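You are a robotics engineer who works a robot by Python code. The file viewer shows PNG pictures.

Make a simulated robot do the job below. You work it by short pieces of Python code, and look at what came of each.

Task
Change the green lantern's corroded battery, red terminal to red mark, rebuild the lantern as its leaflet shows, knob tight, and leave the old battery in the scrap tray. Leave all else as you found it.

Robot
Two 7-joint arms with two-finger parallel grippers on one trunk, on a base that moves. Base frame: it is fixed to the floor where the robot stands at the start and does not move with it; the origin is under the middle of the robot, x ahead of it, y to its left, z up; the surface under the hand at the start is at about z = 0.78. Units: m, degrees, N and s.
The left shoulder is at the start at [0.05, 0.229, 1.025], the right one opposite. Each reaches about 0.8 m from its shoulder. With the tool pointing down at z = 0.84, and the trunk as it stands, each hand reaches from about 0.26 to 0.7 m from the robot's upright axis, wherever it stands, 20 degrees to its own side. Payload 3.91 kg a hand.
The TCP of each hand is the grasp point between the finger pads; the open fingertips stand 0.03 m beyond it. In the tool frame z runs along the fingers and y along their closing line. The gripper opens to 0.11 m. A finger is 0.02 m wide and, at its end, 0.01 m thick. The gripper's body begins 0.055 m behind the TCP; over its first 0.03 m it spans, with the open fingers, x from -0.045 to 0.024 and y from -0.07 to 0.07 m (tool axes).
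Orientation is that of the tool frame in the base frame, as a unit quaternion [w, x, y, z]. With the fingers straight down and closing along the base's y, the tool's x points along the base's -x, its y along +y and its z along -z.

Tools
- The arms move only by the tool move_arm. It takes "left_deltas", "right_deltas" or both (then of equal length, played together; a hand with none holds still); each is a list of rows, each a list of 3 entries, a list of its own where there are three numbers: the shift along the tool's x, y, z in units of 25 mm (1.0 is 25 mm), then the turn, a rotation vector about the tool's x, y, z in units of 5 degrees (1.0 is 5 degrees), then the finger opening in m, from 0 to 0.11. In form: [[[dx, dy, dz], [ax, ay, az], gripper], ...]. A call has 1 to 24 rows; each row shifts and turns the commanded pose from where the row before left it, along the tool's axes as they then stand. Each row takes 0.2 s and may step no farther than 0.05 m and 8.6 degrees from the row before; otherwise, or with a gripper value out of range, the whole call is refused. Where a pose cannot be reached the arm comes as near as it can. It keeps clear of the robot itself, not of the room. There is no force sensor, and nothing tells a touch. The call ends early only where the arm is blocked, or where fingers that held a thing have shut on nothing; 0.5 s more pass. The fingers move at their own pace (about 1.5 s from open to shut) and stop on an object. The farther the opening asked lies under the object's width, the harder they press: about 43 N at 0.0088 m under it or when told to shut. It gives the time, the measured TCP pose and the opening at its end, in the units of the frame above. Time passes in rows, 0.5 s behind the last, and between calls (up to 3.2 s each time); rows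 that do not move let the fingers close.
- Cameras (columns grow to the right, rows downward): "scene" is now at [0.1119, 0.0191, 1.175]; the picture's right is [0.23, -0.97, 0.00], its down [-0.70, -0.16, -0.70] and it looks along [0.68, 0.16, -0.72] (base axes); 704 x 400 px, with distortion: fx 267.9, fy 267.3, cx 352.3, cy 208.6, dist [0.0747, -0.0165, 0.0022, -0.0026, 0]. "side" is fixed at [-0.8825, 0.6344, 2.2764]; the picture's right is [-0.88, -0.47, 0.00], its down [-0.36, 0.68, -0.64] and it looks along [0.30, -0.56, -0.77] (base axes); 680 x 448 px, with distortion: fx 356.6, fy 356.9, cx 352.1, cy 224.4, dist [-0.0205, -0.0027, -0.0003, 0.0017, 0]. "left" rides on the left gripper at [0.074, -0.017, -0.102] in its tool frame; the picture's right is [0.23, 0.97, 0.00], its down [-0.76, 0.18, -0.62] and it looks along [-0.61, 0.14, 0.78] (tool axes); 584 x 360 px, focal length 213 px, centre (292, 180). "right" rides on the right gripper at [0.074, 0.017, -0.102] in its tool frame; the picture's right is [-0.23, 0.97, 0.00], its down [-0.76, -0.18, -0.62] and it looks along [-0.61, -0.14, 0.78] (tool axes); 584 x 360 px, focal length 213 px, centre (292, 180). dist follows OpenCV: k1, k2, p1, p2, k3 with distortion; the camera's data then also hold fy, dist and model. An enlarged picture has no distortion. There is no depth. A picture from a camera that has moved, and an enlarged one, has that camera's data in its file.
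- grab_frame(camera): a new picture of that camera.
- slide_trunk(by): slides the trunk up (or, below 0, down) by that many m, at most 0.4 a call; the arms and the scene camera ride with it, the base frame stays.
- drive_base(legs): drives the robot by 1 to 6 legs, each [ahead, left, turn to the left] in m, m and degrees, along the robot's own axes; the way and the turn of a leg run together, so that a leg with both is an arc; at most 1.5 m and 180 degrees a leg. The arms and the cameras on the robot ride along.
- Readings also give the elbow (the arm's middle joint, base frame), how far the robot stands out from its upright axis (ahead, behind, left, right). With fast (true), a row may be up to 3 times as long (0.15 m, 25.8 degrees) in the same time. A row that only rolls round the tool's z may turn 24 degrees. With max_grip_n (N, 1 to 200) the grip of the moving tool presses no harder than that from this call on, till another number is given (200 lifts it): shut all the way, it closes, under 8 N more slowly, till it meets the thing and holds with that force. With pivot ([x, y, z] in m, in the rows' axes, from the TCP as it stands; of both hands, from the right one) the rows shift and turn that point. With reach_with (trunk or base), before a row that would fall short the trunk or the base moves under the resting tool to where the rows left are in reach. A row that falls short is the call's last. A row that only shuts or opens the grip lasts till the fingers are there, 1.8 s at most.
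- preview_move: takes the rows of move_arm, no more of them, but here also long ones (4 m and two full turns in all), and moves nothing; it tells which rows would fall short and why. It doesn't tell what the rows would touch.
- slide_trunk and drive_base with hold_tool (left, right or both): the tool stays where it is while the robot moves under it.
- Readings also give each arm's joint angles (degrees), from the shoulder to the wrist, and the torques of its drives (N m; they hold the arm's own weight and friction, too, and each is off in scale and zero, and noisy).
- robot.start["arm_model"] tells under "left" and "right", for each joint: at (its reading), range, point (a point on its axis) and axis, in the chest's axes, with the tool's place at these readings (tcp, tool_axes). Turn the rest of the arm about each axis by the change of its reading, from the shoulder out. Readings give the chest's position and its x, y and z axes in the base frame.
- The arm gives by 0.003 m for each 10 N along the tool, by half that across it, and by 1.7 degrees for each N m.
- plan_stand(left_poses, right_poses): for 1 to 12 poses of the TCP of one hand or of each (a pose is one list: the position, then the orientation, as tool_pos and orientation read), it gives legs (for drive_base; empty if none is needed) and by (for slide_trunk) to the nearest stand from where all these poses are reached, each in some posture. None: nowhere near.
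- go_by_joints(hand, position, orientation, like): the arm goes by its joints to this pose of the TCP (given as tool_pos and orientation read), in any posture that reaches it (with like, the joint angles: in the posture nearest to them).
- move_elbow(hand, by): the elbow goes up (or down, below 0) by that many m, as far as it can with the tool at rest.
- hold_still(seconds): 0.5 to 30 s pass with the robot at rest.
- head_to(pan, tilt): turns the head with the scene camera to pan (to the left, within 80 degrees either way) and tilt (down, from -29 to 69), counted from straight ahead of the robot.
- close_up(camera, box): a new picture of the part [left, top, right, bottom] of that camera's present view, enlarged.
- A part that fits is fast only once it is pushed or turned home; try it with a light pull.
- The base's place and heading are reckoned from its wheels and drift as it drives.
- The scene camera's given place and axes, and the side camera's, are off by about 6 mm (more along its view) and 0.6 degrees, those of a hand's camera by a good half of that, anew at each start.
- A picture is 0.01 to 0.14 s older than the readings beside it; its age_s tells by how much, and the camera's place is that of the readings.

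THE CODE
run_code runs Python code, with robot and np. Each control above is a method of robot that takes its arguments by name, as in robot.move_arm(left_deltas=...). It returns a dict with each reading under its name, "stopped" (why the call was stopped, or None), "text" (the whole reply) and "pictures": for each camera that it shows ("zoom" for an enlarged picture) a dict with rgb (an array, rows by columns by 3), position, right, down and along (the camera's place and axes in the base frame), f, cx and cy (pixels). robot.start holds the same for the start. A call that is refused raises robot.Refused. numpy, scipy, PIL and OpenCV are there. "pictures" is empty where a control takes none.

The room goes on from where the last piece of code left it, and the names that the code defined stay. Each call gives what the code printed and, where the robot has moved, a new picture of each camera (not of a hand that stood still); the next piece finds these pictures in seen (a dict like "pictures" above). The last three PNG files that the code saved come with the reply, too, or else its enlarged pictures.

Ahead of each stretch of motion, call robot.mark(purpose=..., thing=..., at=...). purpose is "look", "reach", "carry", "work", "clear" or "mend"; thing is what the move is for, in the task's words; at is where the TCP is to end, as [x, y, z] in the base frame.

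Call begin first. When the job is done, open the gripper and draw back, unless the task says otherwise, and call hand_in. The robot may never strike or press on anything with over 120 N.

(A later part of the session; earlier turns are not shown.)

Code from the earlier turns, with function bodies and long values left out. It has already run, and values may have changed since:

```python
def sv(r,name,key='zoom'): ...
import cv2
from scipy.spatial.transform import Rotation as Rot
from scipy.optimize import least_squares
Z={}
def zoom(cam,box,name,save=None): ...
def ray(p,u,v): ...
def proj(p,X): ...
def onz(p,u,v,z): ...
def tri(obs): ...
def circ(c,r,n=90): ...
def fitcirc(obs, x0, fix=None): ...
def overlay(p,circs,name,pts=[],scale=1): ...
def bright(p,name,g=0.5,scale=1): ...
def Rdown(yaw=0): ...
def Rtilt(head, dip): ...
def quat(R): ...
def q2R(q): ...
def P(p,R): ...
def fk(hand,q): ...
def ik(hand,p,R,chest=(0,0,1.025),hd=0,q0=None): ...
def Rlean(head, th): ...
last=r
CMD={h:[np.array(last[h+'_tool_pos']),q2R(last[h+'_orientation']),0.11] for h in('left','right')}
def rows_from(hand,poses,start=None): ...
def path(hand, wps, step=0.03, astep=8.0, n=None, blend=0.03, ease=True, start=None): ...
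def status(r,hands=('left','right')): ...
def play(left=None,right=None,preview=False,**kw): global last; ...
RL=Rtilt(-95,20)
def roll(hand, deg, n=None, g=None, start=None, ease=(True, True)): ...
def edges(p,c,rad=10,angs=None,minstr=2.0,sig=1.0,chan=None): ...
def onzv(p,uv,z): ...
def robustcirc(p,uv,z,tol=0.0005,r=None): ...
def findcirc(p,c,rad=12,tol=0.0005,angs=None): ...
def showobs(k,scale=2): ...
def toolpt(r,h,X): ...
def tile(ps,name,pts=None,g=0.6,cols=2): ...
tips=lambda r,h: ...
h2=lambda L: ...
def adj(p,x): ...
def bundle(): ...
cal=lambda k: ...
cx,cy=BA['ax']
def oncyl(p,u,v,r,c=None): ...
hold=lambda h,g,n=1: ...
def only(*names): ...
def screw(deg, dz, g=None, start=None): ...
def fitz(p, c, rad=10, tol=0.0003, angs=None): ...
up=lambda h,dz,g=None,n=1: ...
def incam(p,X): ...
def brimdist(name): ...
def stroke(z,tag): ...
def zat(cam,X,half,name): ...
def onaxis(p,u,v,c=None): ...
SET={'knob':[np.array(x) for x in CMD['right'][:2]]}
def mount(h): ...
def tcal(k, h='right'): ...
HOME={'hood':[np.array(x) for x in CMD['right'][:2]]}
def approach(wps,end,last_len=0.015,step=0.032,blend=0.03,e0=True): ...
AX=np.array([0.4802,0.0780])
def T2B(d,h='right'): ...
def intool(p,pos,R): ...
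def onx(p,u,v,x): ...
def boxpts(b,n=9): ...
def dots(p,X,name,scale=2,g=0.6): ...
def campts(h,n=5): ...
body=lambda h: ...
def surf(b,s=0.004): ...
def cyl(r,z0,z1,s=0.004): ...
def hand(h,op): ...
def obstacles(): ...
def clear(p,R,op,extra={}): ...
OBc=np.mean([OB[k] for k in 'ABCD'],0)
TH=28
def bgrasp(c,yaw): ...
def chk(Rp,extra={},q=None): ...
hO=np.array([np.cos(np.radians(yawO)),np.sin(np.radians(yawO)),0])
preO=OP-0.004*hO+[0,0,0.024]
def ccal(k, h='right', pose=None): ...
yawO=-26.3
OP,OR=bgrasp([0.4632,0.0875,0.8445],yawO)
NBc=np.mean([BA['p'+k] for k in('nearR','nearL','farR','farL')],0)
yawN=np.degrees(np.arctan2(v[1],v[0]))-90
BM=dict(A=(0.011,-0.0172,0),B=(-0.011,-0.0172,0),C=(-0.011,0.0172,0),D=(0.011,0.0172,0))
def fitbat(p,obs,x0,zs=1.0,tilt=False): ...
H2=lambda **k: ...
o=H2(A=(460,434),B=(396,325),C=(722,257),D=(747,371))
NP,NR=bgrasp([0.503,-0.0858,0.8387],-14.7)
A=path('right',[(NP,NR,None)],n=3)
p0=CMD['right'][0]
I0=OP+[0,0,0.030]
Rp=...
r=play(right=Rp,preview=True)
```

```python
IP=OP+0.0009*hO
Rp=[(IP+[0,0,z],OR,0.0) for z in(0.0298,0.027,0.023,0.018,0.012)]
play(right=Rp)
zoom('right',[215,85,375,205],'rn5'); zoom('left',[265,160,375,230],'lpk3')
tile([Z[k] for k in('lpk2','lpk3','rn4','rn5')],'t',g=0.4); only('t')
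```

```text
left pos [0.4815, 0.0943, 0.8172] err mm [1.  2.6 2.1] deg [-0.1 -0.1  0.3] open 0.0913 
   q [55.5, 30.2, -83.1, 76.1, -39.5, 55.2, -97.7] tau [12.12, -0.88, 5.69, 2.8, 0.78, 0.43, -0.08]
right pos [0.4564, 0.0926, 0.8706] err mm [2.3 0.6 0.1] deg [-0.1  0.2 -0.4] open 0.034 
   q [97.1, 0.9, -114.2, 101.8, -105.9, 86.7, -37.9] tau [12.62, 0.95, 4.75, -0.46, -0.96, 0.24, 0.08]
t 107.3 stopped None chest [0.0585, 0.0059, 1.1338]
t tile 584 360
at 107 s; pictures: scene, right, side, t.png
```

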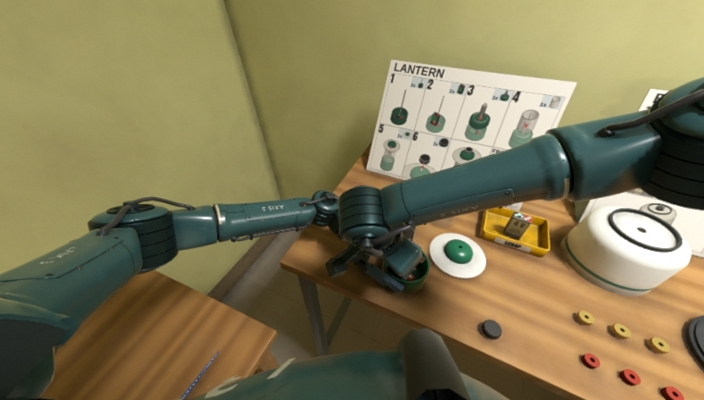

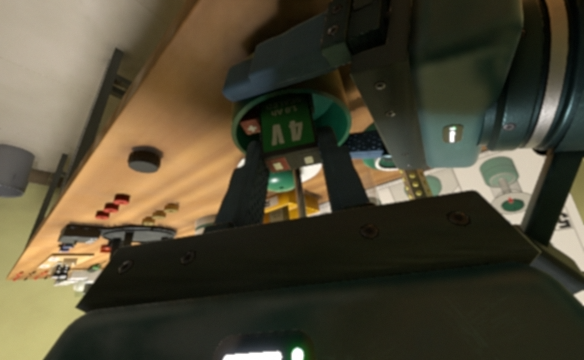

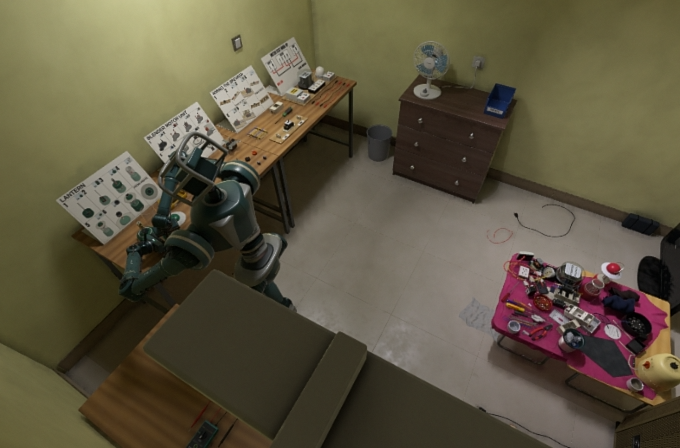

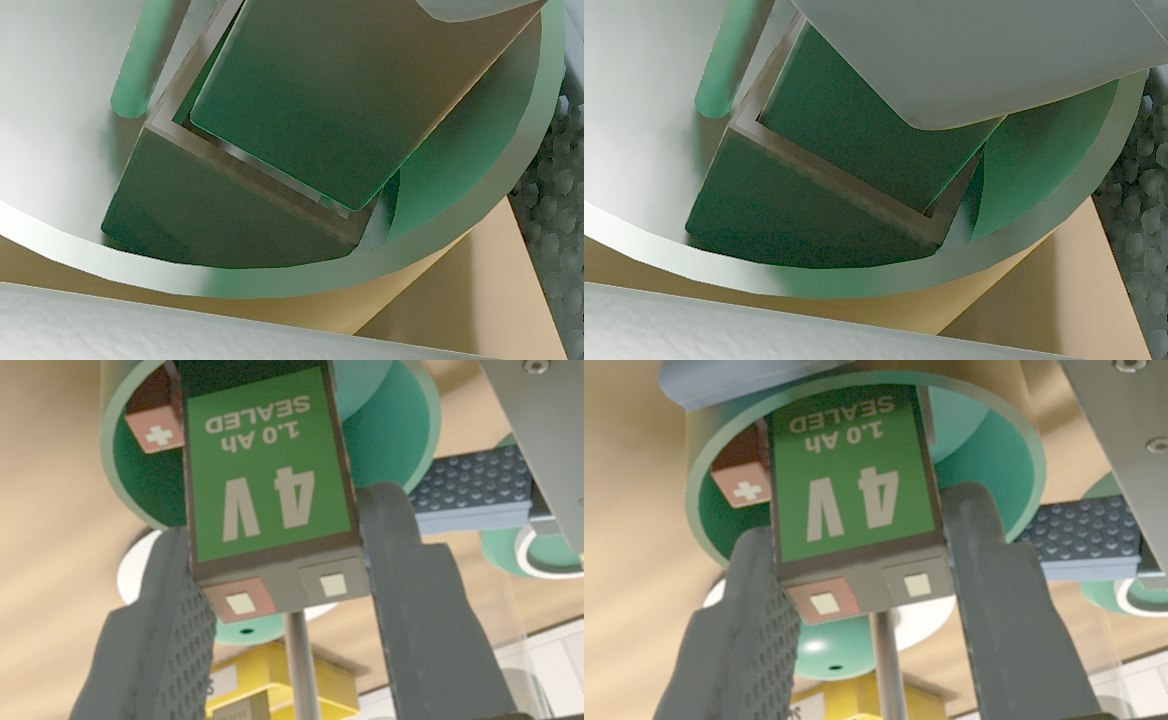

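```python
IP=OP+0.0005*hO
robot.mark(purpose="work",thing="new battery",at=IP.tolist())
play(right=[(IP+[0,0,z],OR,0.0) for z in(0.007,0.002,-0.002,-0.0045)])
zoom('right',[215,85,375,205],'rn6'); zoom('left',[270,60,470,230],'lb4')
for k in('rb2','rn6'): print(k,fitz(ccal(k,pose=(OP,OR)),[*AX,0.824,0.046],rad=10,tol=0.0003))
tile([Z[k] for k in('lb2','lb4','rb2','rn6')],'t',g=0.5); only('t')
```

```text
left pos [0.4815, 0.0944, 0.8172] err mm [1.  2.7 2.1] deg [-0.2 -0.1  0.3] open 0.0913 
   q [55.5, 30.1, -83.1, 76.0, -39.5, 55.3, -97.8] tau [11.88, -1.74, 5.77, 3.54, 0.93, 0.67, -0.06]
right pos [0.4541, 0.0924, 0.8579] err mm [0.4 0.2 3.9] deg [-0.3 -0.1 -0.5] open 0.034 
   q [95.6, 0.2, -115.6, 101.0, -107.4, 85.9, -37.0] tau [10.48, -0.15, 3.7, -0.46, -0.67, -0.62, 0.17]
t 108.3 stopped None chest [0.0583, 0.0057, 1.1339]
rb2 (array([0.48  , 0.0782, 0.8239]), 39)
rn6 (array([0.4799, 0.0784, 0.8246]), 39)
t tile 584 360
at 108 s; pictures: scene, right, side, t.png
```

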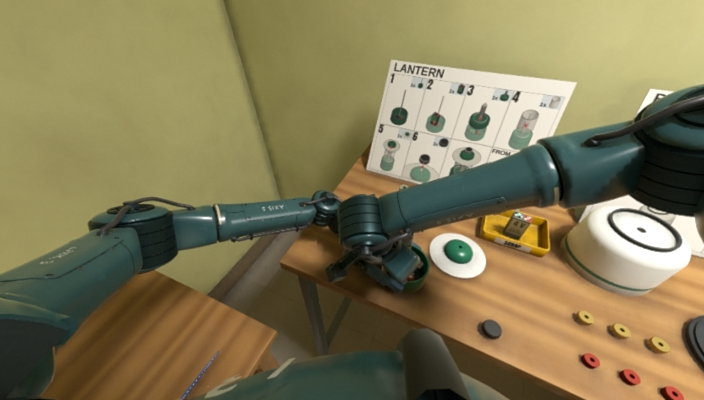

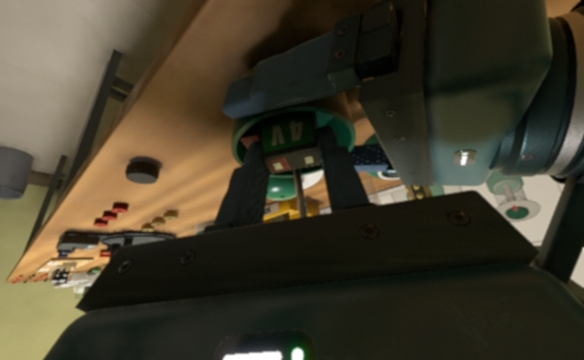

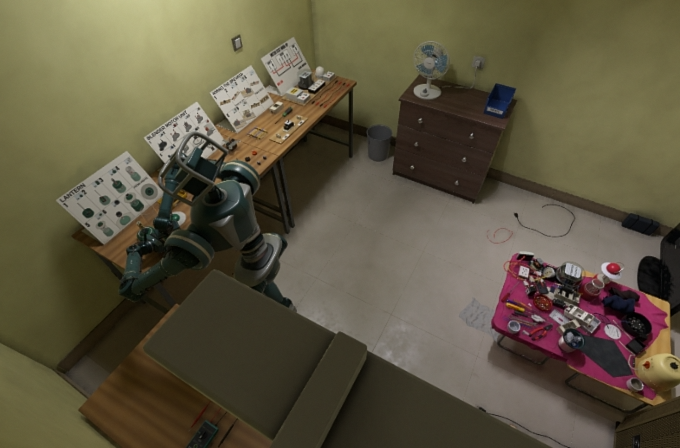

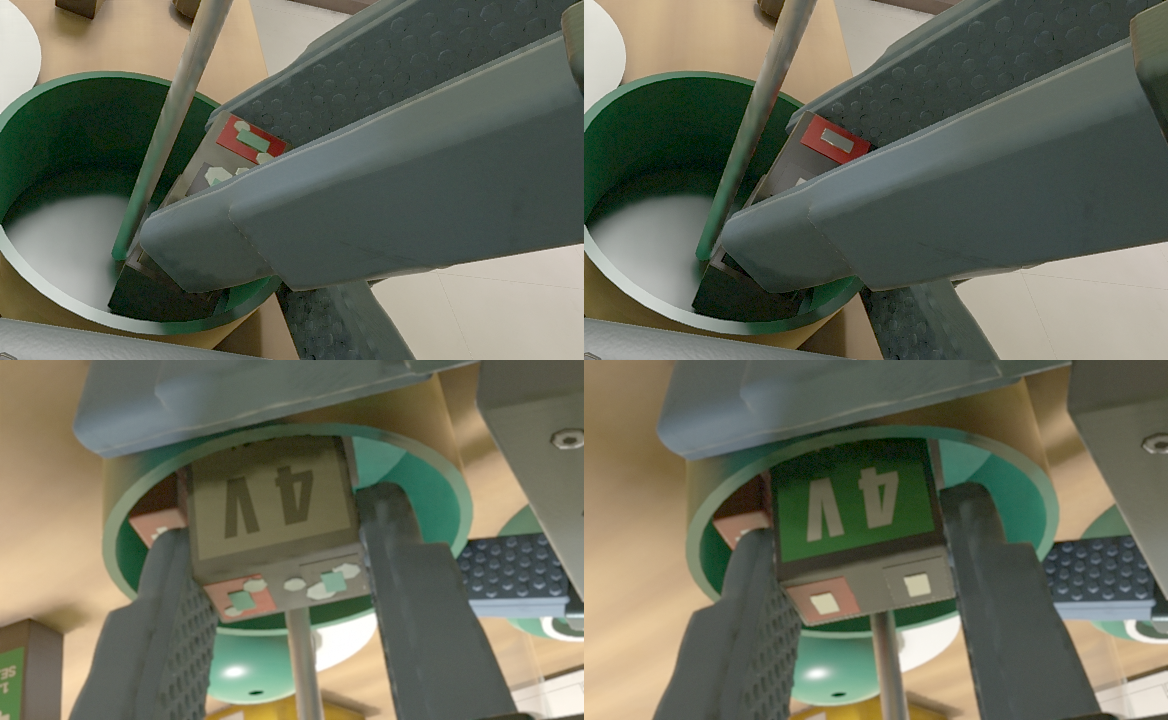

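```python
play(right=[(IP+[0,0,z],OR,0.0) for z in(-0.0015,0.0005)])
zoom('right',[215,85,375,205],'rn7'); zoom('left',[270,60,470,230],'lb5')
for k in('rn6','rn7'): print(k,fitz(ccal(k,pose=(OP,OR)),[*AX,0.824,0.046],rad=10,tol=0.0003))
tile([Z[k] for k in('lb4','lb5','rn6','rn7')],'t',g=0.5); only('t')
```

```text
left pos [0.4815, 0.0944, 0.816] err mm [1.  2.7 0.9] deg [-0.1 -0.1  0.2] open 0.0913 
   q [55.5, 30.2, -83.1, 76.2, -39.6, 55.2, -97.7] tau [12.23, -1.3, 5.96, 3.0, 0.72, 0.07, -0.06]
right pos [0.4545, 0.092, 0.8602] err mm [ 0.8 -0.2  1.2] deg [-0.1  0.1 -0.3] open 0.034 
   q [95.9, 0.3, -115.3, 101.2, -107.1, 86.1, -37.0] tau [13.14, -0.12, 5.34, 0.73, -0.62, 0.16, 0.14]
t 109.2 stopped None chest [0.0586, 0.006, 1.1337]
rn6 (array([0.4799, 0.0784, 0.8246]), 39)
rn7 (array([0.4801, 0.0783, 0.823 ]), 41)
t tile 584 360
at 109 s; pictures: scene, side, t.png
```

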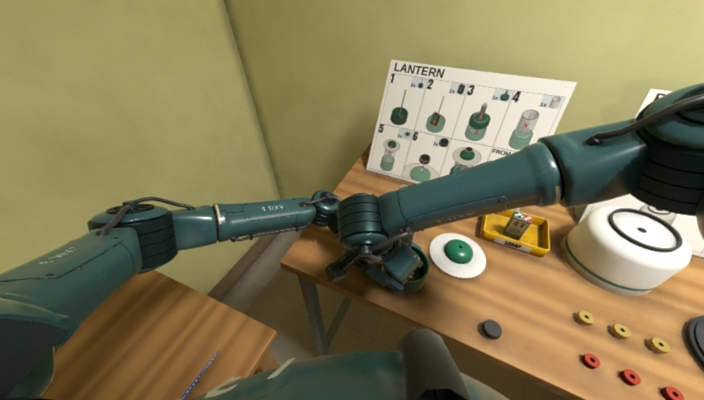

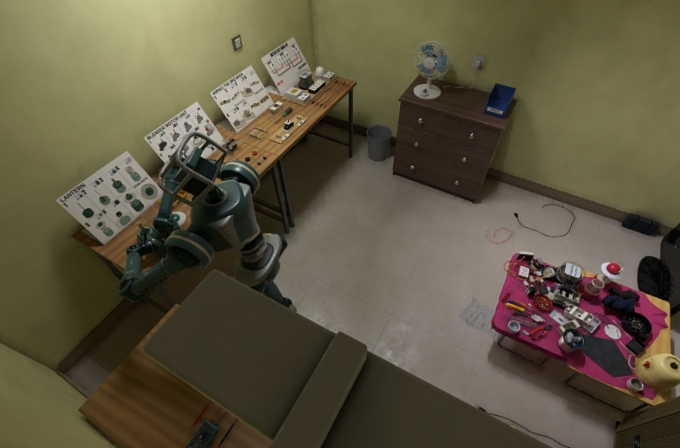

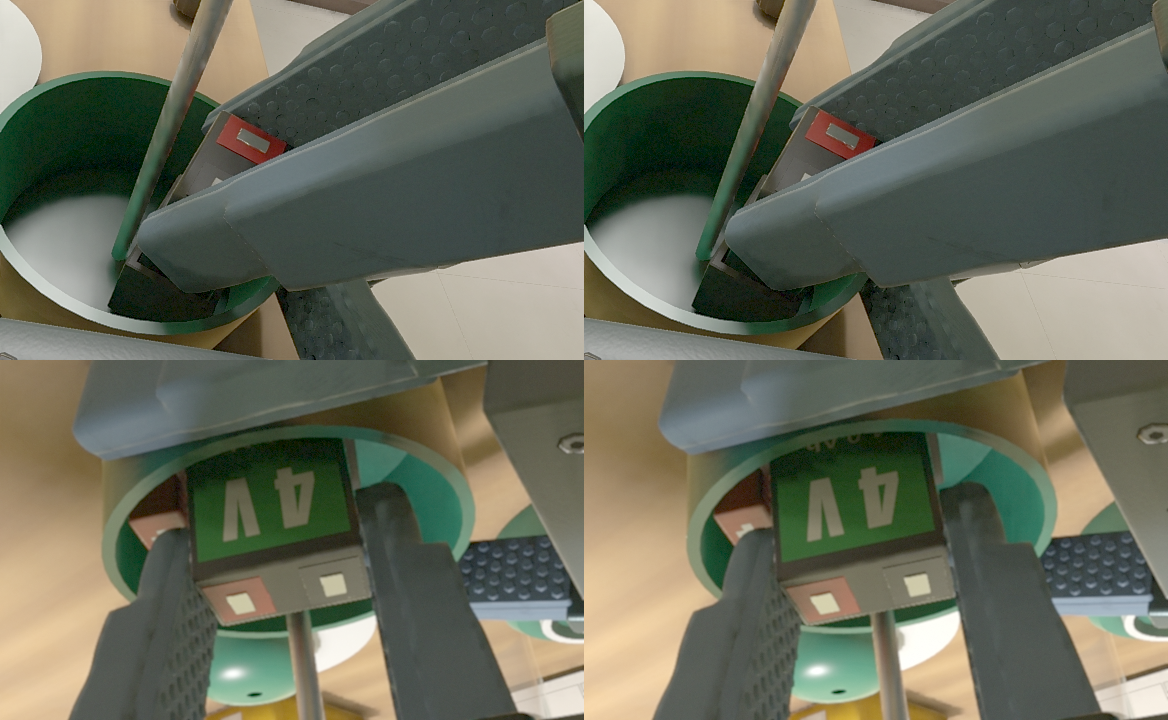

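```python
def rewarp(k,f,cx_,cy_,W=584,H=360):
    p=Z[k]; s=f/p['f']; M=np.array([[s,0,cx_-s*p['cx']],[0,s,cy_-s*p['cy']]]); M[:,2]+=0.5*(s-1); return cv2.warpAffine(p['rgb'],M,(W,H),flags=cv2.INTER_CUBIC)
p=Z['lb0']; s=2.4; ims=[rewarp(k,p['f']*s,(p['cx']-290)*s,(p['cy']-5)*s) for k in('lb0','lb2','lb4','lb5')]
for k,im in zip(('old free','old gripped','new pressed','new pulled'),ims):
    f=im.astype(float); m=(f[...,0]>1.8*f[...,1])&(f[...,0]>50); m[:60]=0; m[:,:140]=0; ys,xs=np.nonzero(m); i=ys.argmin(); j=xs.argmin(); print(k,(xs[i],ys[i]),(xs[j],ys[j]))
tile([{'rgb':i} for i in ims],'t',g=0.5); only('t')
```

```text
old free (np.int64(203), np.int64(117)) (np.int64(165), np.int64(185))
old gripped (np.int64(201), np.int64(120)) (np.int64(162), np.int64(187))
new pressed (np.int64(201), np.int64(120)) (np.int64(163), np.int64(184))
new pulled (np.int64(213), np.int64(107)) (np.int64(175), np.int64(172))
t tile 584 360
at 109 s; pictures: t.png
```

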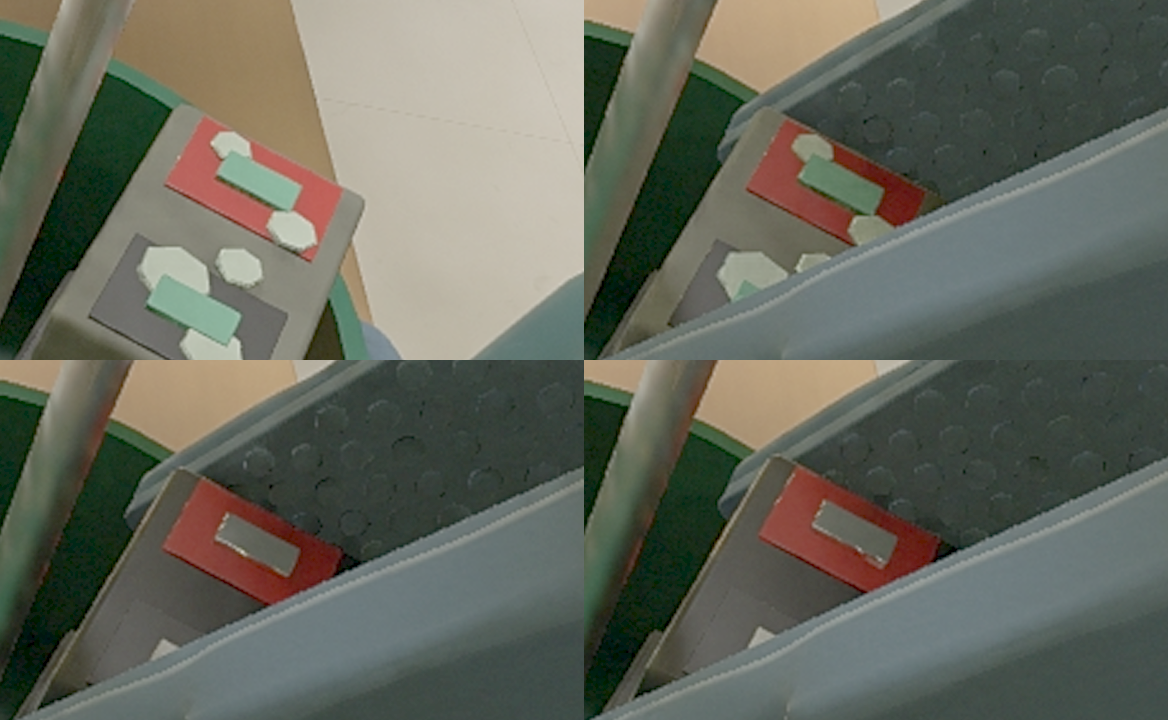

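```python
play(right=[(IP+[0,0,z],OR,0.0) for z in(-0.001,-0.0025)])
robot.mark(purpose="clear",thing="new battery",at=(IP+[0,0,0.03]).tolist())
play(right=hold('right',0.046))
zoom('left',[270,60,470,230],'lb6')
CS,CR=SET['cover']; CS=CS+[0,0,-0.0011]
Rp=approach([(preO+[0,0,0.005],None,None),([0.432,0.097,0.945],Rlean(yawO,23),None),([0.432,0.10,1.045],Rlean(yawO,4),None),([0.56,0.125,1.045],Rdown(-5),None),(CS+[0,0,0.065],CR,0.04),(CS+[0,0,0.018],None,None)],CS,step=0.033,blend=0.04)
print([clear(p,R,g)[0] for p,R,g in Rp]); r=play(right=Rp,preview=True)
if 'every row' in r['text']:
    robot.mark(purpose="reach",thing="lantern's LED cover",at=CS.tolist()); play(right=Rp)
    zoom('right',[215,40,385,215],'rc7'); print(fitz(tcal('rc7'),[0,0,-0.091,0.046],rad=12,tol=0.0004))
    zoom('left',[205,90,405,250],'lb7'); zat('scene',[cx,cy,0.82],50,'sb7')
    tile([Z[k] for k in('lb7','sb7','rc6','rc7')],'t',g=0.6); only('t')
```

```text
left pos [0.4815, 0.0944, 0.816] err mm [1.  2.7 0.9] deg [-0.1 -0.1  0.2] open 0.0913 
   q [55.5, 30.2, -83.1, 76.1, -39.6, 55.3, -97.7] tau [12.72, -1.06, 5.75, 3.38, 0.77, 0.06, -0.04]
right pos [0.4539, 0.0919, 0.8569] err mm [ 0.2 -0.3  0.9] deg [-0.3 -0.1 -0.4] open 0.034 
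   q [95.7, 0.1, -115.5, 101.0, -107.3, 86.0, -36.9] tau [12.24, -0.37, 5.42, 0.2, -0.68, -0.2, 0.06]
t 109.8 stopped None chest [0.0585, 0.0059, 1.1338]
left pos [0.4816, 0.0942, 0.816] err mm [1.1 2.5 0.9] deg [-0.1 -0.2  0.1] open 0.0913 
   q [55.5, 30.1, -83.1, 76.1, -39.6, 55.3, -97.7] tau [12.35, -1.25, 5.92, 3.2, 0.74, -0.11, 0.08]
right pos [0.4534, 0.0931, 0.8578] err mm [-0.3  0.9  1.8] deg [-0.2 -0.1 -0.4] open 0.0462 
   q [95.6, 0.0, -115.5, 100.9, -107.3, 86.0, -36.9] tau [11.54, 0.93, 4.04, 1.06, -0.42, 0.32, 0.07]
t 110.5 stopped None chest [0.0586, 0.006, 1.1338]
[(8.4, 'fing', 'Lbody'), (16.9, 'fing', 'Lbody'), (29.7, 'fing', 'rod'), (34.1, 'fing', 'rod'), (37.8, 'fing', 'rod'), (41.6, 'fing', 'rod'), (37.5, 'fing', 'rod'), (31.5, 'fing', 'rod'), (32.5, 'fing', 'rod'), (50.5, 'fing', 'rod'), (65.9, 'fing', 'Lcam'), (60.5, 'fing', 'Lcam'), (60.5, 'fing', 'Lcam'), (71.0, 'fing', 'Lcam'), (67.8, 'fing', 'Lbody'), (57.8, 'fing', 'Lbody'), (55.6, 'body', 'Lcam'), (54.1, 'cam', 'rod')]
18 rows: every row is in reach
left pos [0.4816, 0.0939, 0.816] err mm [1.1 2.2 0.9] deg [-0.1 -0.1  0.2] open 0.0913 
   q [55.5, 30.1, -83.1, 76.1, -39.6, 55.2, -97.7] tau [12.46, -1.09, 5.99, 2.7, 0.7, 0.18, -0.06]
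right pos [0.6214, 0.133, 0.8953] err mm [-0.6 -2.   2.4] deg [ 0.1 -0.1 -0.3] open 0.0399 
   q [86.8, -2.0, -95.7, 44.7, -88.2, 83.6, -145.8] tau [16.32, -0.22, 3.44, 0.58, -0.05, 0.09, 0.19]
t 114.6 stopped None chest [0.0585, 0.006, 1.1341]
(array([ 0.0003,  0.0014, -0.092 ]), 44)
t tile 704 397
at 115 s; pictures: scene, right, side, t.png
```

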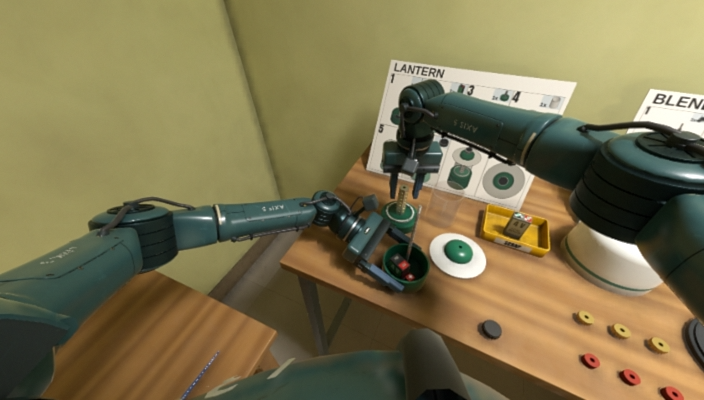

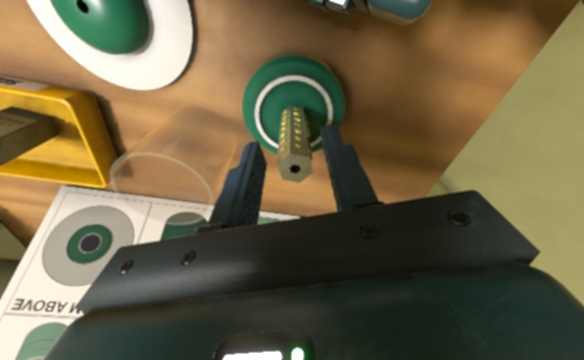

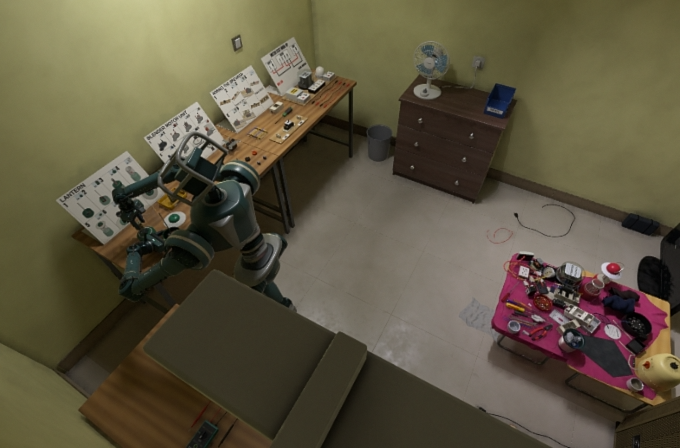

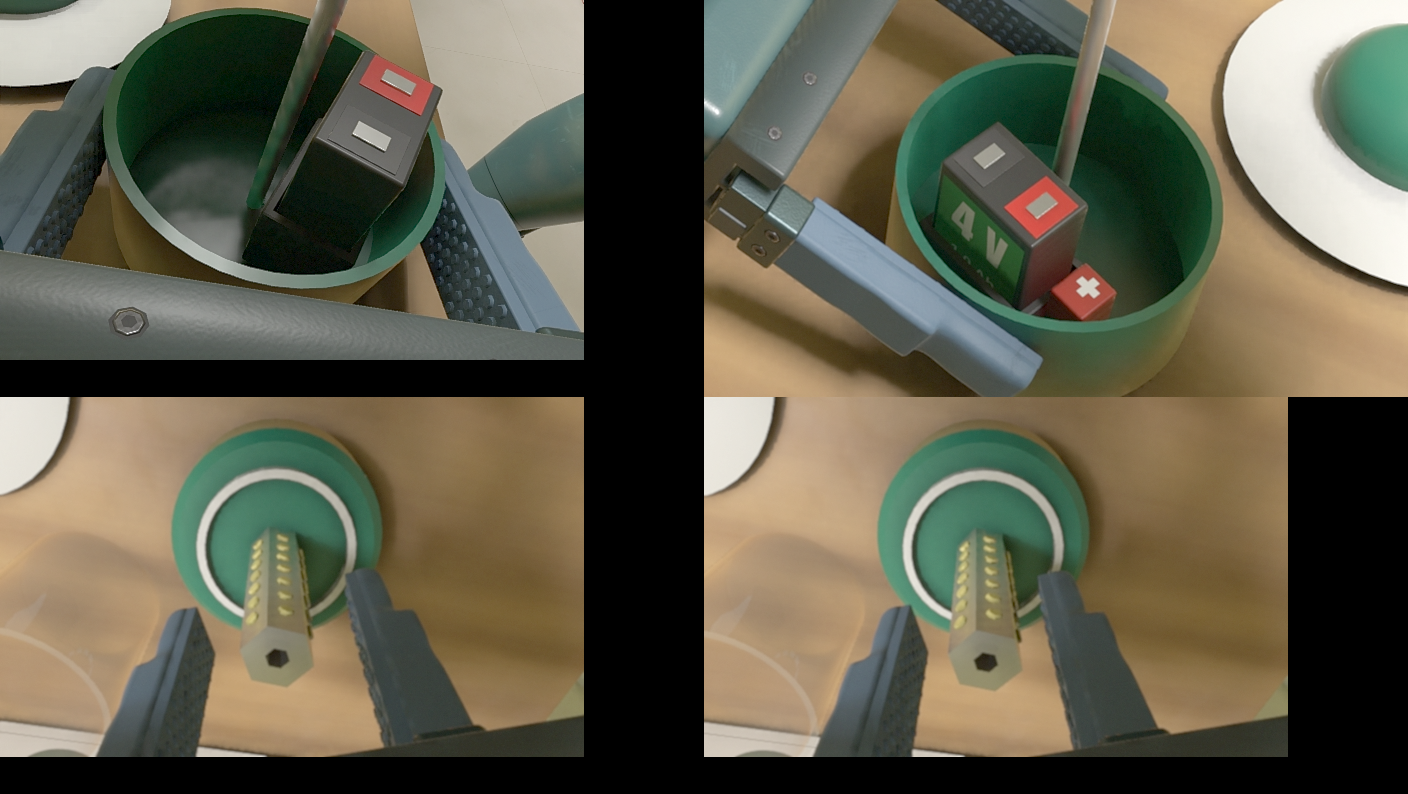

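```python
zat('scene',[cx,cy,0.93],85,'sg2')
P_=CMD['right'][0]+T2B([0.0003,0.0011,0])
play(right=[(P_,CR,0.034),(P_,CR,0.0)],max_grip_n=35)
zoom('right',[215,40,385,215],'rc8'); print(fitz(tcal('rc8'),[0,0,-0.091,0.046],rad=12,tol=0.0004))
CP,CRh=HOME['cover']; top=CP+[0,0,0.178]
if 0.015<last['right_opening']<0.025:
    Rp=path('right',[([P_[0],P_[1],1.075],None,None),(top+[0.085,0.034,0.012],CRh,None),(top+[0,0,0.012],None,None),(top,None,None)],step=0.03,blend=0.04)
    print(np.array([x[0] for x in Rp])); r=play(right=Rp,preview=True)
    if 'every row' in r['text']:
        robot.mark(purpose="carry",thing="lantern's LED cover",at=CP.tolist()); play(right=Rp)
        zoom('right',[215,40,385,215],'rc9'); print(fitz(tcal('rc9'),[0,0,-0.091,0.046],rad=12,tol=0.0004))
        zat('scene',[cx,cy,1.0],70,'scv2')
        tile([Z[k] for k in('scv','scv2','rc3','rc9')],'t',g=0.6); only('t')
```

```text
left pos [0.4816, 0.0939, 0.816] err mm [1.1 2.2 0.9] deg [-0.1 -0.1  0.2] open 0.0913 
   q [55.5, 30.1, -83.1, 76.1, -39.6, 55.2, -97.7] tau [12.53, -0.58, 5.97, 2.67, 0.66, 0.11, 0.05]
right pos [0.6227, 0.1352, 0.8931] err mm [ 0.9 -0.9  0.2] deg [ 0.   0.  -0.2] open 0.0197 
   q [86.8, -2.3, -95.7, 44.3, -88.2, 83.6, -146.0] tau [16.23, 0.05, 3.29, 0.98, 0.01, 0.03, 0.08]
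t 115.7 stopped None chest [0.0585, 0.006, 1.1341]
(array([ 0.0002, -0.0002, -0.0917]), 45)
[[0.6218 0.1361 0.9071]
 [0.6218 0.1361 0.9354]
 [0.6218 0.1361 0.9638]
 [0.6218 0.1361 0.9921]
 [0.6218 0.1361 1.0205]
 [0.621  0.1358 1.0485]
 [0.6141 0.1329 1.0735]
 [0.6003 0.1272 1.0951]
 [0.5807 0.119  1.113 ]
 [0.5586 0.1099 1.1247]
 [0.5341 0.1001 1.1298]
 [0.5029 0.0876 1.1297]
 [0.4806 0.0787 1.1259]
 [0.4795 0.0782 1.118 ]]
14 rows: every row is in reach
left pos [0.4816, 0.0939, 0.816] err mm [1.1 2.2 0.9] deg [-0.1 -0.2  0.1] open 0.0913 
   q [55.5, 30.2, -83.1, 76.2, -39.6, 55.2, -97.7] tau [12.32, -0.02, 5.92, 2.49, 0.79, 0.26, -0.07]
right pos [0.4801, 0.0794, 1.1189] err mm [0.6 1.2 0.9] deg [-0.2  0.2 -0.3] open 0.0198 
   q [112.0, 16.1, -86.3, 87.8, -68.8, 100.2, -124.7] tau [12.87, 0.56, 5.09, -0.96, -0.01, -0.04, 0.17]
t 118.9 stopped None chest [0.0586, 0.006, 1.1336]
(array([ 0.0002, -0.0002, -0.0913]), 47)
t tile 704 397
at 119 s; pictures: scene, right, side, t.png
```

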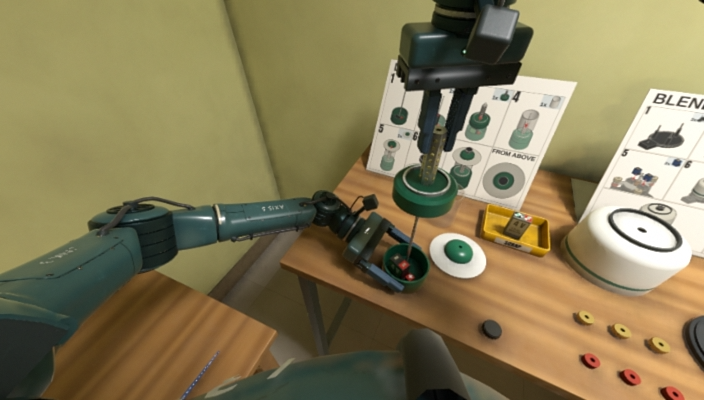

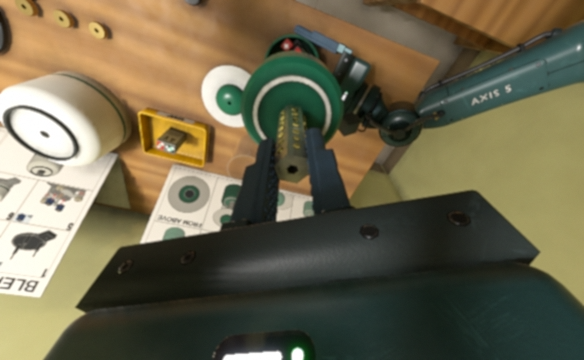

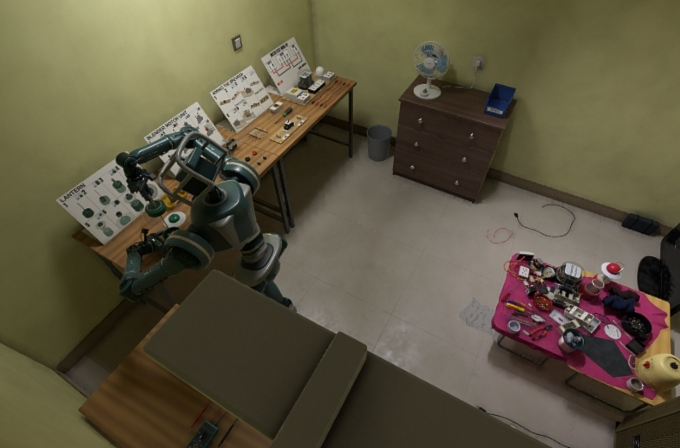

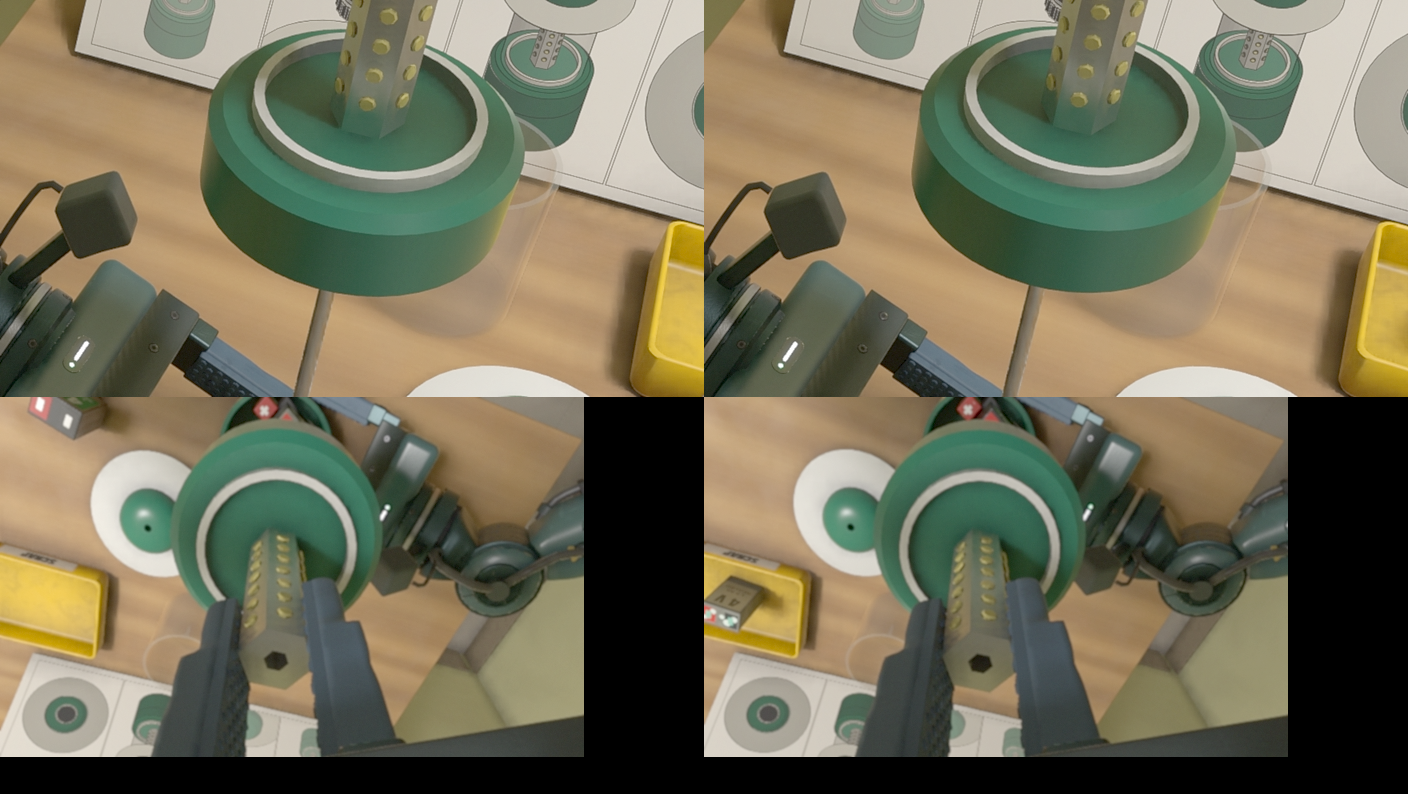

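```python
CI=CP+[-0.0003,0.0003,0]
Rp=[(CI+[0,0,z],CRh,0.0) for z in(0.170,0.156,0.144,0.137,0.132,0.128,0.124)]
play(right=Rp)
zoom('right',[215,40,385,215],'rc10'); print(fitz(tcal('rc10'),[0,0,-0.091,0.046],rad=12,tol=0.0004))
zat('scene',[cx,cy,0.98],70,'scv3'); tile([Z[k] for k in('scv3','rc10')],'t',g=0.6); only('t')
```

```text
left pos [0.4816, 0.0939, 0.816] err mm [1.1 2.2 0.9] deg [-0.1 -0.1  0.2] open 0.0913 
   q [55.5, 30.2, -83.1, 76.2, -39.6, 55.2, -97.6] tau [12.61, -0.24, 5.79, 3.03, 0.7, 0.1, -0.06]
right pos [0.4795, 0.0775, 1.0652] err mm [ 0.3 -1.   1.2] deg [-0.2  0.2 -0.3] open 0.0198 
   q [107.0, 17.6, -89.0, 93.1, -73.3, 95.2, -122.7] tau [13.45, 1.24, 5.31, -0.89, -0.03, 0.03, 0.07]
t 120.6 stopped None chest [0.0586, 0.006, 1.1336]
(array([ 0.0002, -0.0001, -0.0916]), 45)
t tile 704 397
at 121 s; pictures: scene, right, side, t.png
```

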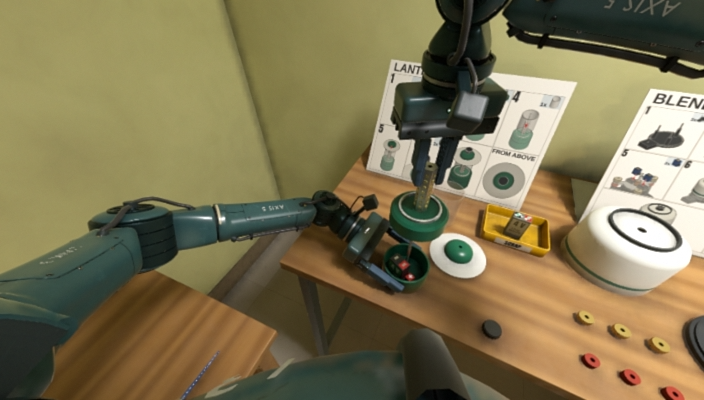

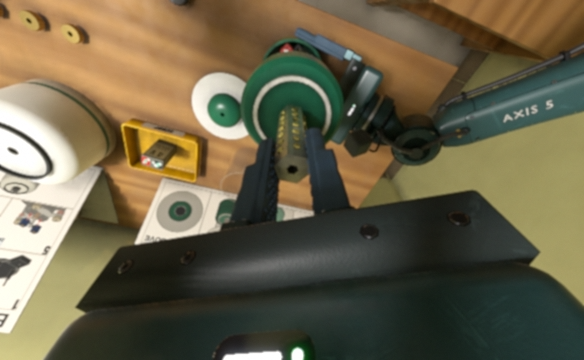

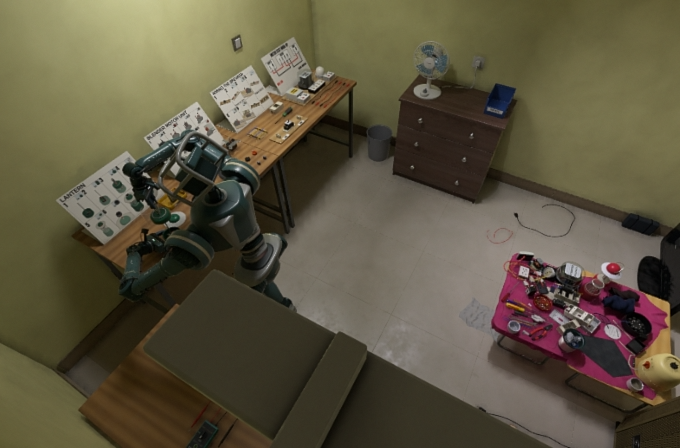

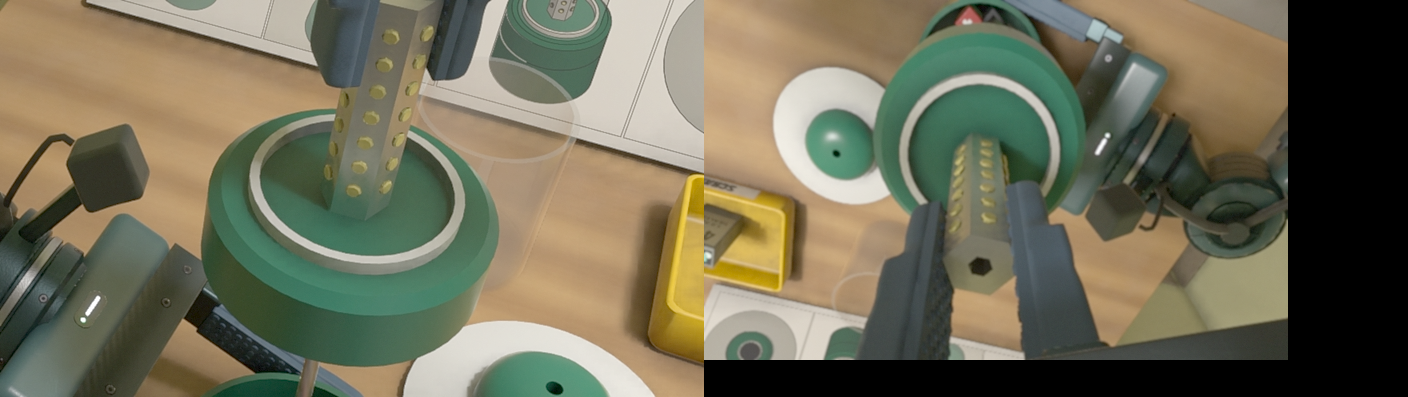

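```python
Rp=[(CI+[0,0,z],CRh,0.0) for z in(0.116,0.100,0.082,0.064,0.046,0.030,0.018,0.009,0.003,-0.0015)]
play(right=Rp)
zoom('right',[215,40,385,215],'rc11'); print(fitz(tcal('rc11'),[0,0,-0.091,0.046],rad=12,tol=0.0004)); zoom('left',[170,0,430,240],'lc3')
LP=(np.array([0.4812,0.0941,0.8172]),RL)
for k in('lg','lc1','lc3'): print(k,fitz(ccal(k,'left',LP),[0.48,0.076,0.851,0.046],rad=6,tol=0.0003))
zat('scene',[cx,cy,0.86],70,'sa'); tile([Z[k] for k in('lc1','lc3','sa','rc11')],'t',g=0.5); only('t')
```

```text
left pos [0.4817, 0.0939, 0.816] err mm [1.2 2.2 0.9] deg [-0.1 -0.1  0.2] open 0.0913 
   q [55.5, 30.1, -83.1, 76.1, -39.6, 55.2, -97.7] tau [11.87, -0.32, 6.16, 2.97, 0.81, 0.1, -0.11]
right pos [0.479, 0.0779, 0.9395] err mm [-0.2 -0.6  1. ] deg [-0.1  0.2 -0.3] open 0.0198 
   q [96.0, 18.1, -98.0, 97.7, -85.0, 83.2, -120.2] tau [12.99, 0.18, 5.6, 0.68, 0.02, 0.07, 0.14]
t 123.0 stopped None chest [0.0584, 0.0059, 1.134]
(array([ 0.0002, -0.0001, -0.0914]), 42)
lg (array([0.4786, 0.0767, 0.8502]), 39)
lc1 (array([0.4787, 0.0766, 0.8503]), 38)
lc3 (array([0.4779, 0.0772, 0.8505]), 41)
t tile 704 397
at 123 s; pictures: scene, right, side, t.png
```

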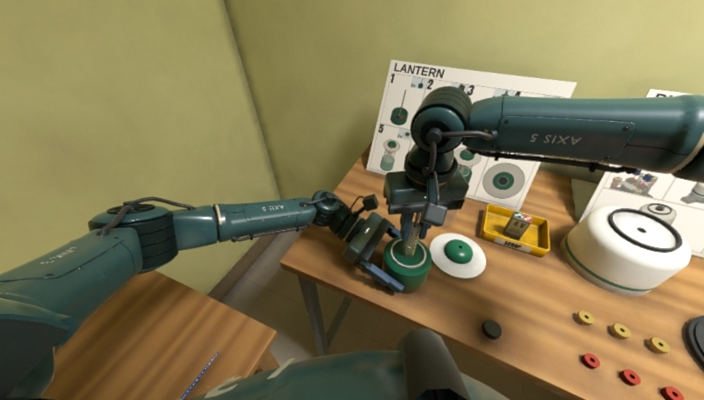

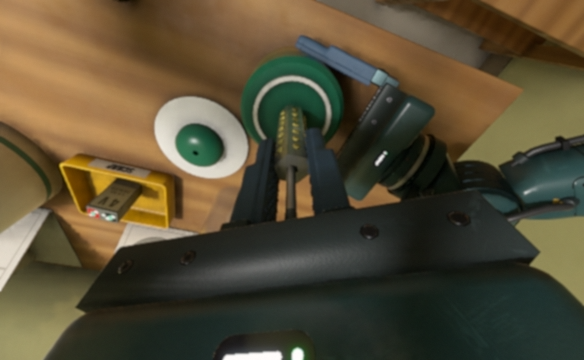

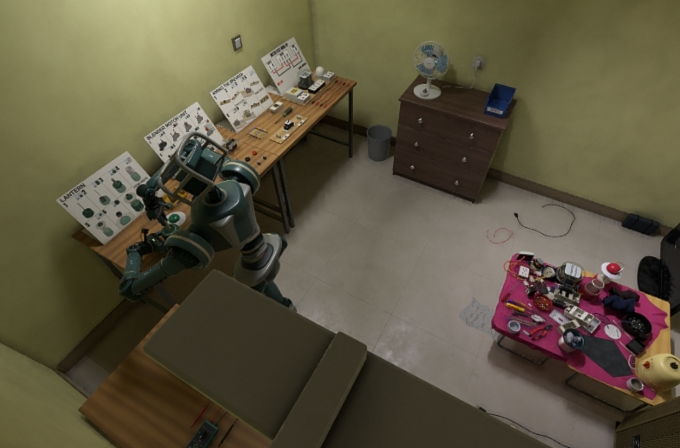

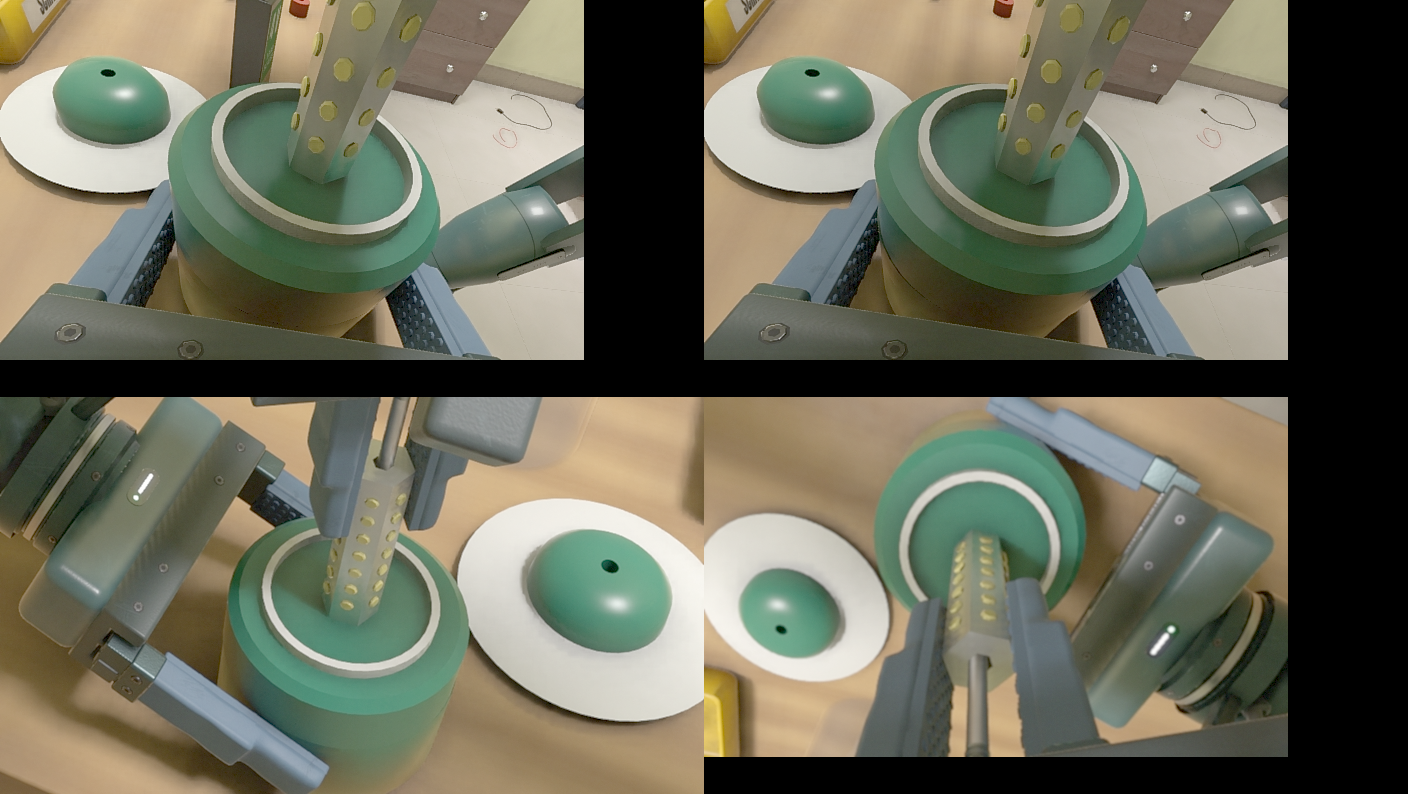

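```python
P_=CMD['right'][0]+[0.0007,-0.0005,-0.0007]
play(right=[(P_,CRh,0.0)])
robot.mark(purpose="clear",thing="lantern's LED cover",at=P_.tolist()); play(right=hold('right',0.045))
zoom('left',[170,0,430,240],'lc4'); print(fitz(ccal('lc4','left',LP),[0.48,0.076,0.851,0.046],rad=6,tol=0.0003))
GS,GR=SET['globe']
Rp=approach([([*P_[:2],1.045],None,0.06),([0.58,0.06,1.04],GR,0.095),(GS+[0,0,0.085],None,None),(GS+[0,0,0.018],None,None)],GS,step=0.033,blend=0.035)
print([clear(p,R,g)[0] for p,R,g in Rp]); print(np.array([[*x[0],x[2]] for x in Rp])); r=play(right=Rp,preview=True)
if 'every row' in r['text']:
    robot.mark(purpose="reach",thing="lantern's globe",at=GS.tolist()); play(right=Rp)
    zoom('right',[170,35,420,235],'rg5')
    for k in('rg2','rg3','rg4','rg5'): print(k,fitz(tcal(k),[0,0,-0.091,0.0368],rad=8,tol=0.0004),fitz(tcal(k),[0,0,-0.003,0.0368],rad=5,tol=0.0003))
    tile([Z[k] for k in('rg4','rg5','lg','lc4')],'t',g=0.6); only('t')
```

```text
left pos [0.4817, 0.0939, 0.816] err mm [1.2 2.2 0.9] deg [-0.1 -0.1  0.2] open 0.0913 
   q [55.5, 30.1, -83.1, 76.0, -39.6, 55.3, -97.7] tau [12.04, -0.96, 5.96, 2.58, 0.85, 0.48, -0.14]
right pos [0.4791, 0.0774, 0.9394] err mm [-0.8 -0.6  1.6] deg [ 0.1 -0.1 -0.2] open 0.0198 
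   q [96.0, 18.2, -98.0, 97.8, -85.1, 83.1, -120.3] tau [12.59, 0.4, 4.71, 0.4, -0.19, 0.2, 0.09]
t 123.5 stopped None chest [0.0584, 0.0059, 1.134]
left pos [0.4816, 0.0939, 0.816] err mm [1.1 2.2 0.9] deg [-0.1 -0.1  0.2] open 0.0913 
   q [55.5, 30.1, -83.1, 76.1, -39.6, 55.2, -97.7] tau [12.27, -0.68, 5.59, 2.73, 0.77, 0.28, 0.0]
right pos [0.4796, 0.0782, 0.9387] err mm [-0.3  0.2  0.9] deg [ 0.   0.  -0.2] open 0.0444 
   q [95.9, 18.2, -98.1, 97.8, -85.2, 83.0, -120.3] tau [13.4, -0.25, 5.35, -0.14, 0.03, 0.09, 0.08]
t 124.3 stopped None chest [0.0585, 0.006, 1.134]
(array([0.478 , 0.0768, 0.8503]), 40)
[(25.1, 'body', 'rod'), (27.4, 'fing', 'rod'), (27.8, 'fing', 'rod'), (44.6, 'fing', 'rod'), (40.1, 'fing', 'rod'), (51.9, 'fing', 'rod'), (72.8, 'fing', 'rod'), (inf, 'body', 'Lbody'), (inf, 'body', 'Lbody'), (inf, 'body', 'Lbody'), (inf, 'body', 'Lbody'), (inf, 'body', 'Lbody'), (inf, 'body', 'Lbody'), (inf, 'body', 'Lbody'), (inf, 'body', 'Lbody')]
[[0.4799 0.078  0.9541 0.06  ]
 [0.4799 0.078  0.9867 0.06  ]
 [0.4805 0.0779 1.0187 0.06  ]
 [0.4923 0.0758 1.0388 0.095 ]
 [0.5188 0.071  1.0431 0.095 ]
 [0.5508 0.0652 1.0413 0.095 ]
 [0.5805 0.0601 1.0336 0.095 ]
 [0.6065 0.0559 1.0165 0.095 ]
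 [0.6308 0.0522 0.995  0.095 ]
 [0.655  0.0485 0.9734 0.095 ]
 [0.6724 0.0459 0.9485 0.095 ]
 [0.678  0.045  0.9188 0.095 ]
 [0.678  0.045  0.8862 0.095 ]
 [0.678  0.045  0.8742 0.095 ]
 [0.678  0.045  0.8682 0.095 ]]
15 rows: every row is in reach
left pos [0.4816, 0.0939, 0.816] err mm [1.1 2.2 0.9] deg [-0.1 -0.1  0.2] open 0.0913 
   q [55.5, 30.1, -83.1, 76.1, -39.6, 55.2, -97.7] tau [12.78, -0.68, 5.67, 2.87, 0.71, 0.22, -0.01]
right pos [0.678, 0.0426, 0.8698] err mm [ 0.  -2.4  1.6] deg [ 0.  -0.1 -0.4] open 0.0947 
   q [85.4, 7.0, -98.3, 41.9, -86.4, 80.7, -157.7] tau [17.06, -0.07, 2.81, 0.36, -0.09, 0.04, 0.08]
t 127.7 stopped None chest [0.0585, 0.006, 1.134]
rg2 (array([-0.0002,  0.0003, -0.0915]), 37) (array([-0.0003,  0.0003, -0.0027]), 37)
rg3 (array([ 0.001 , -0.0001, -0.0983]), 35) (array([-0.0004,  0.0003, -0.0026]), 45)
rg4 (array([ 0.0013, -0.0001, -0.0979]), 33) (array([-0.0003,  0.0001, -0.0014]), 44)
rg5 (array([ 0.0016,  0.0001, -0.0979]), 36) (array([ 0.0002,  0.0005, -0.0014]), 43)
t tile 584 360
at 128 s; pictures: scene, right, side, t.png
```

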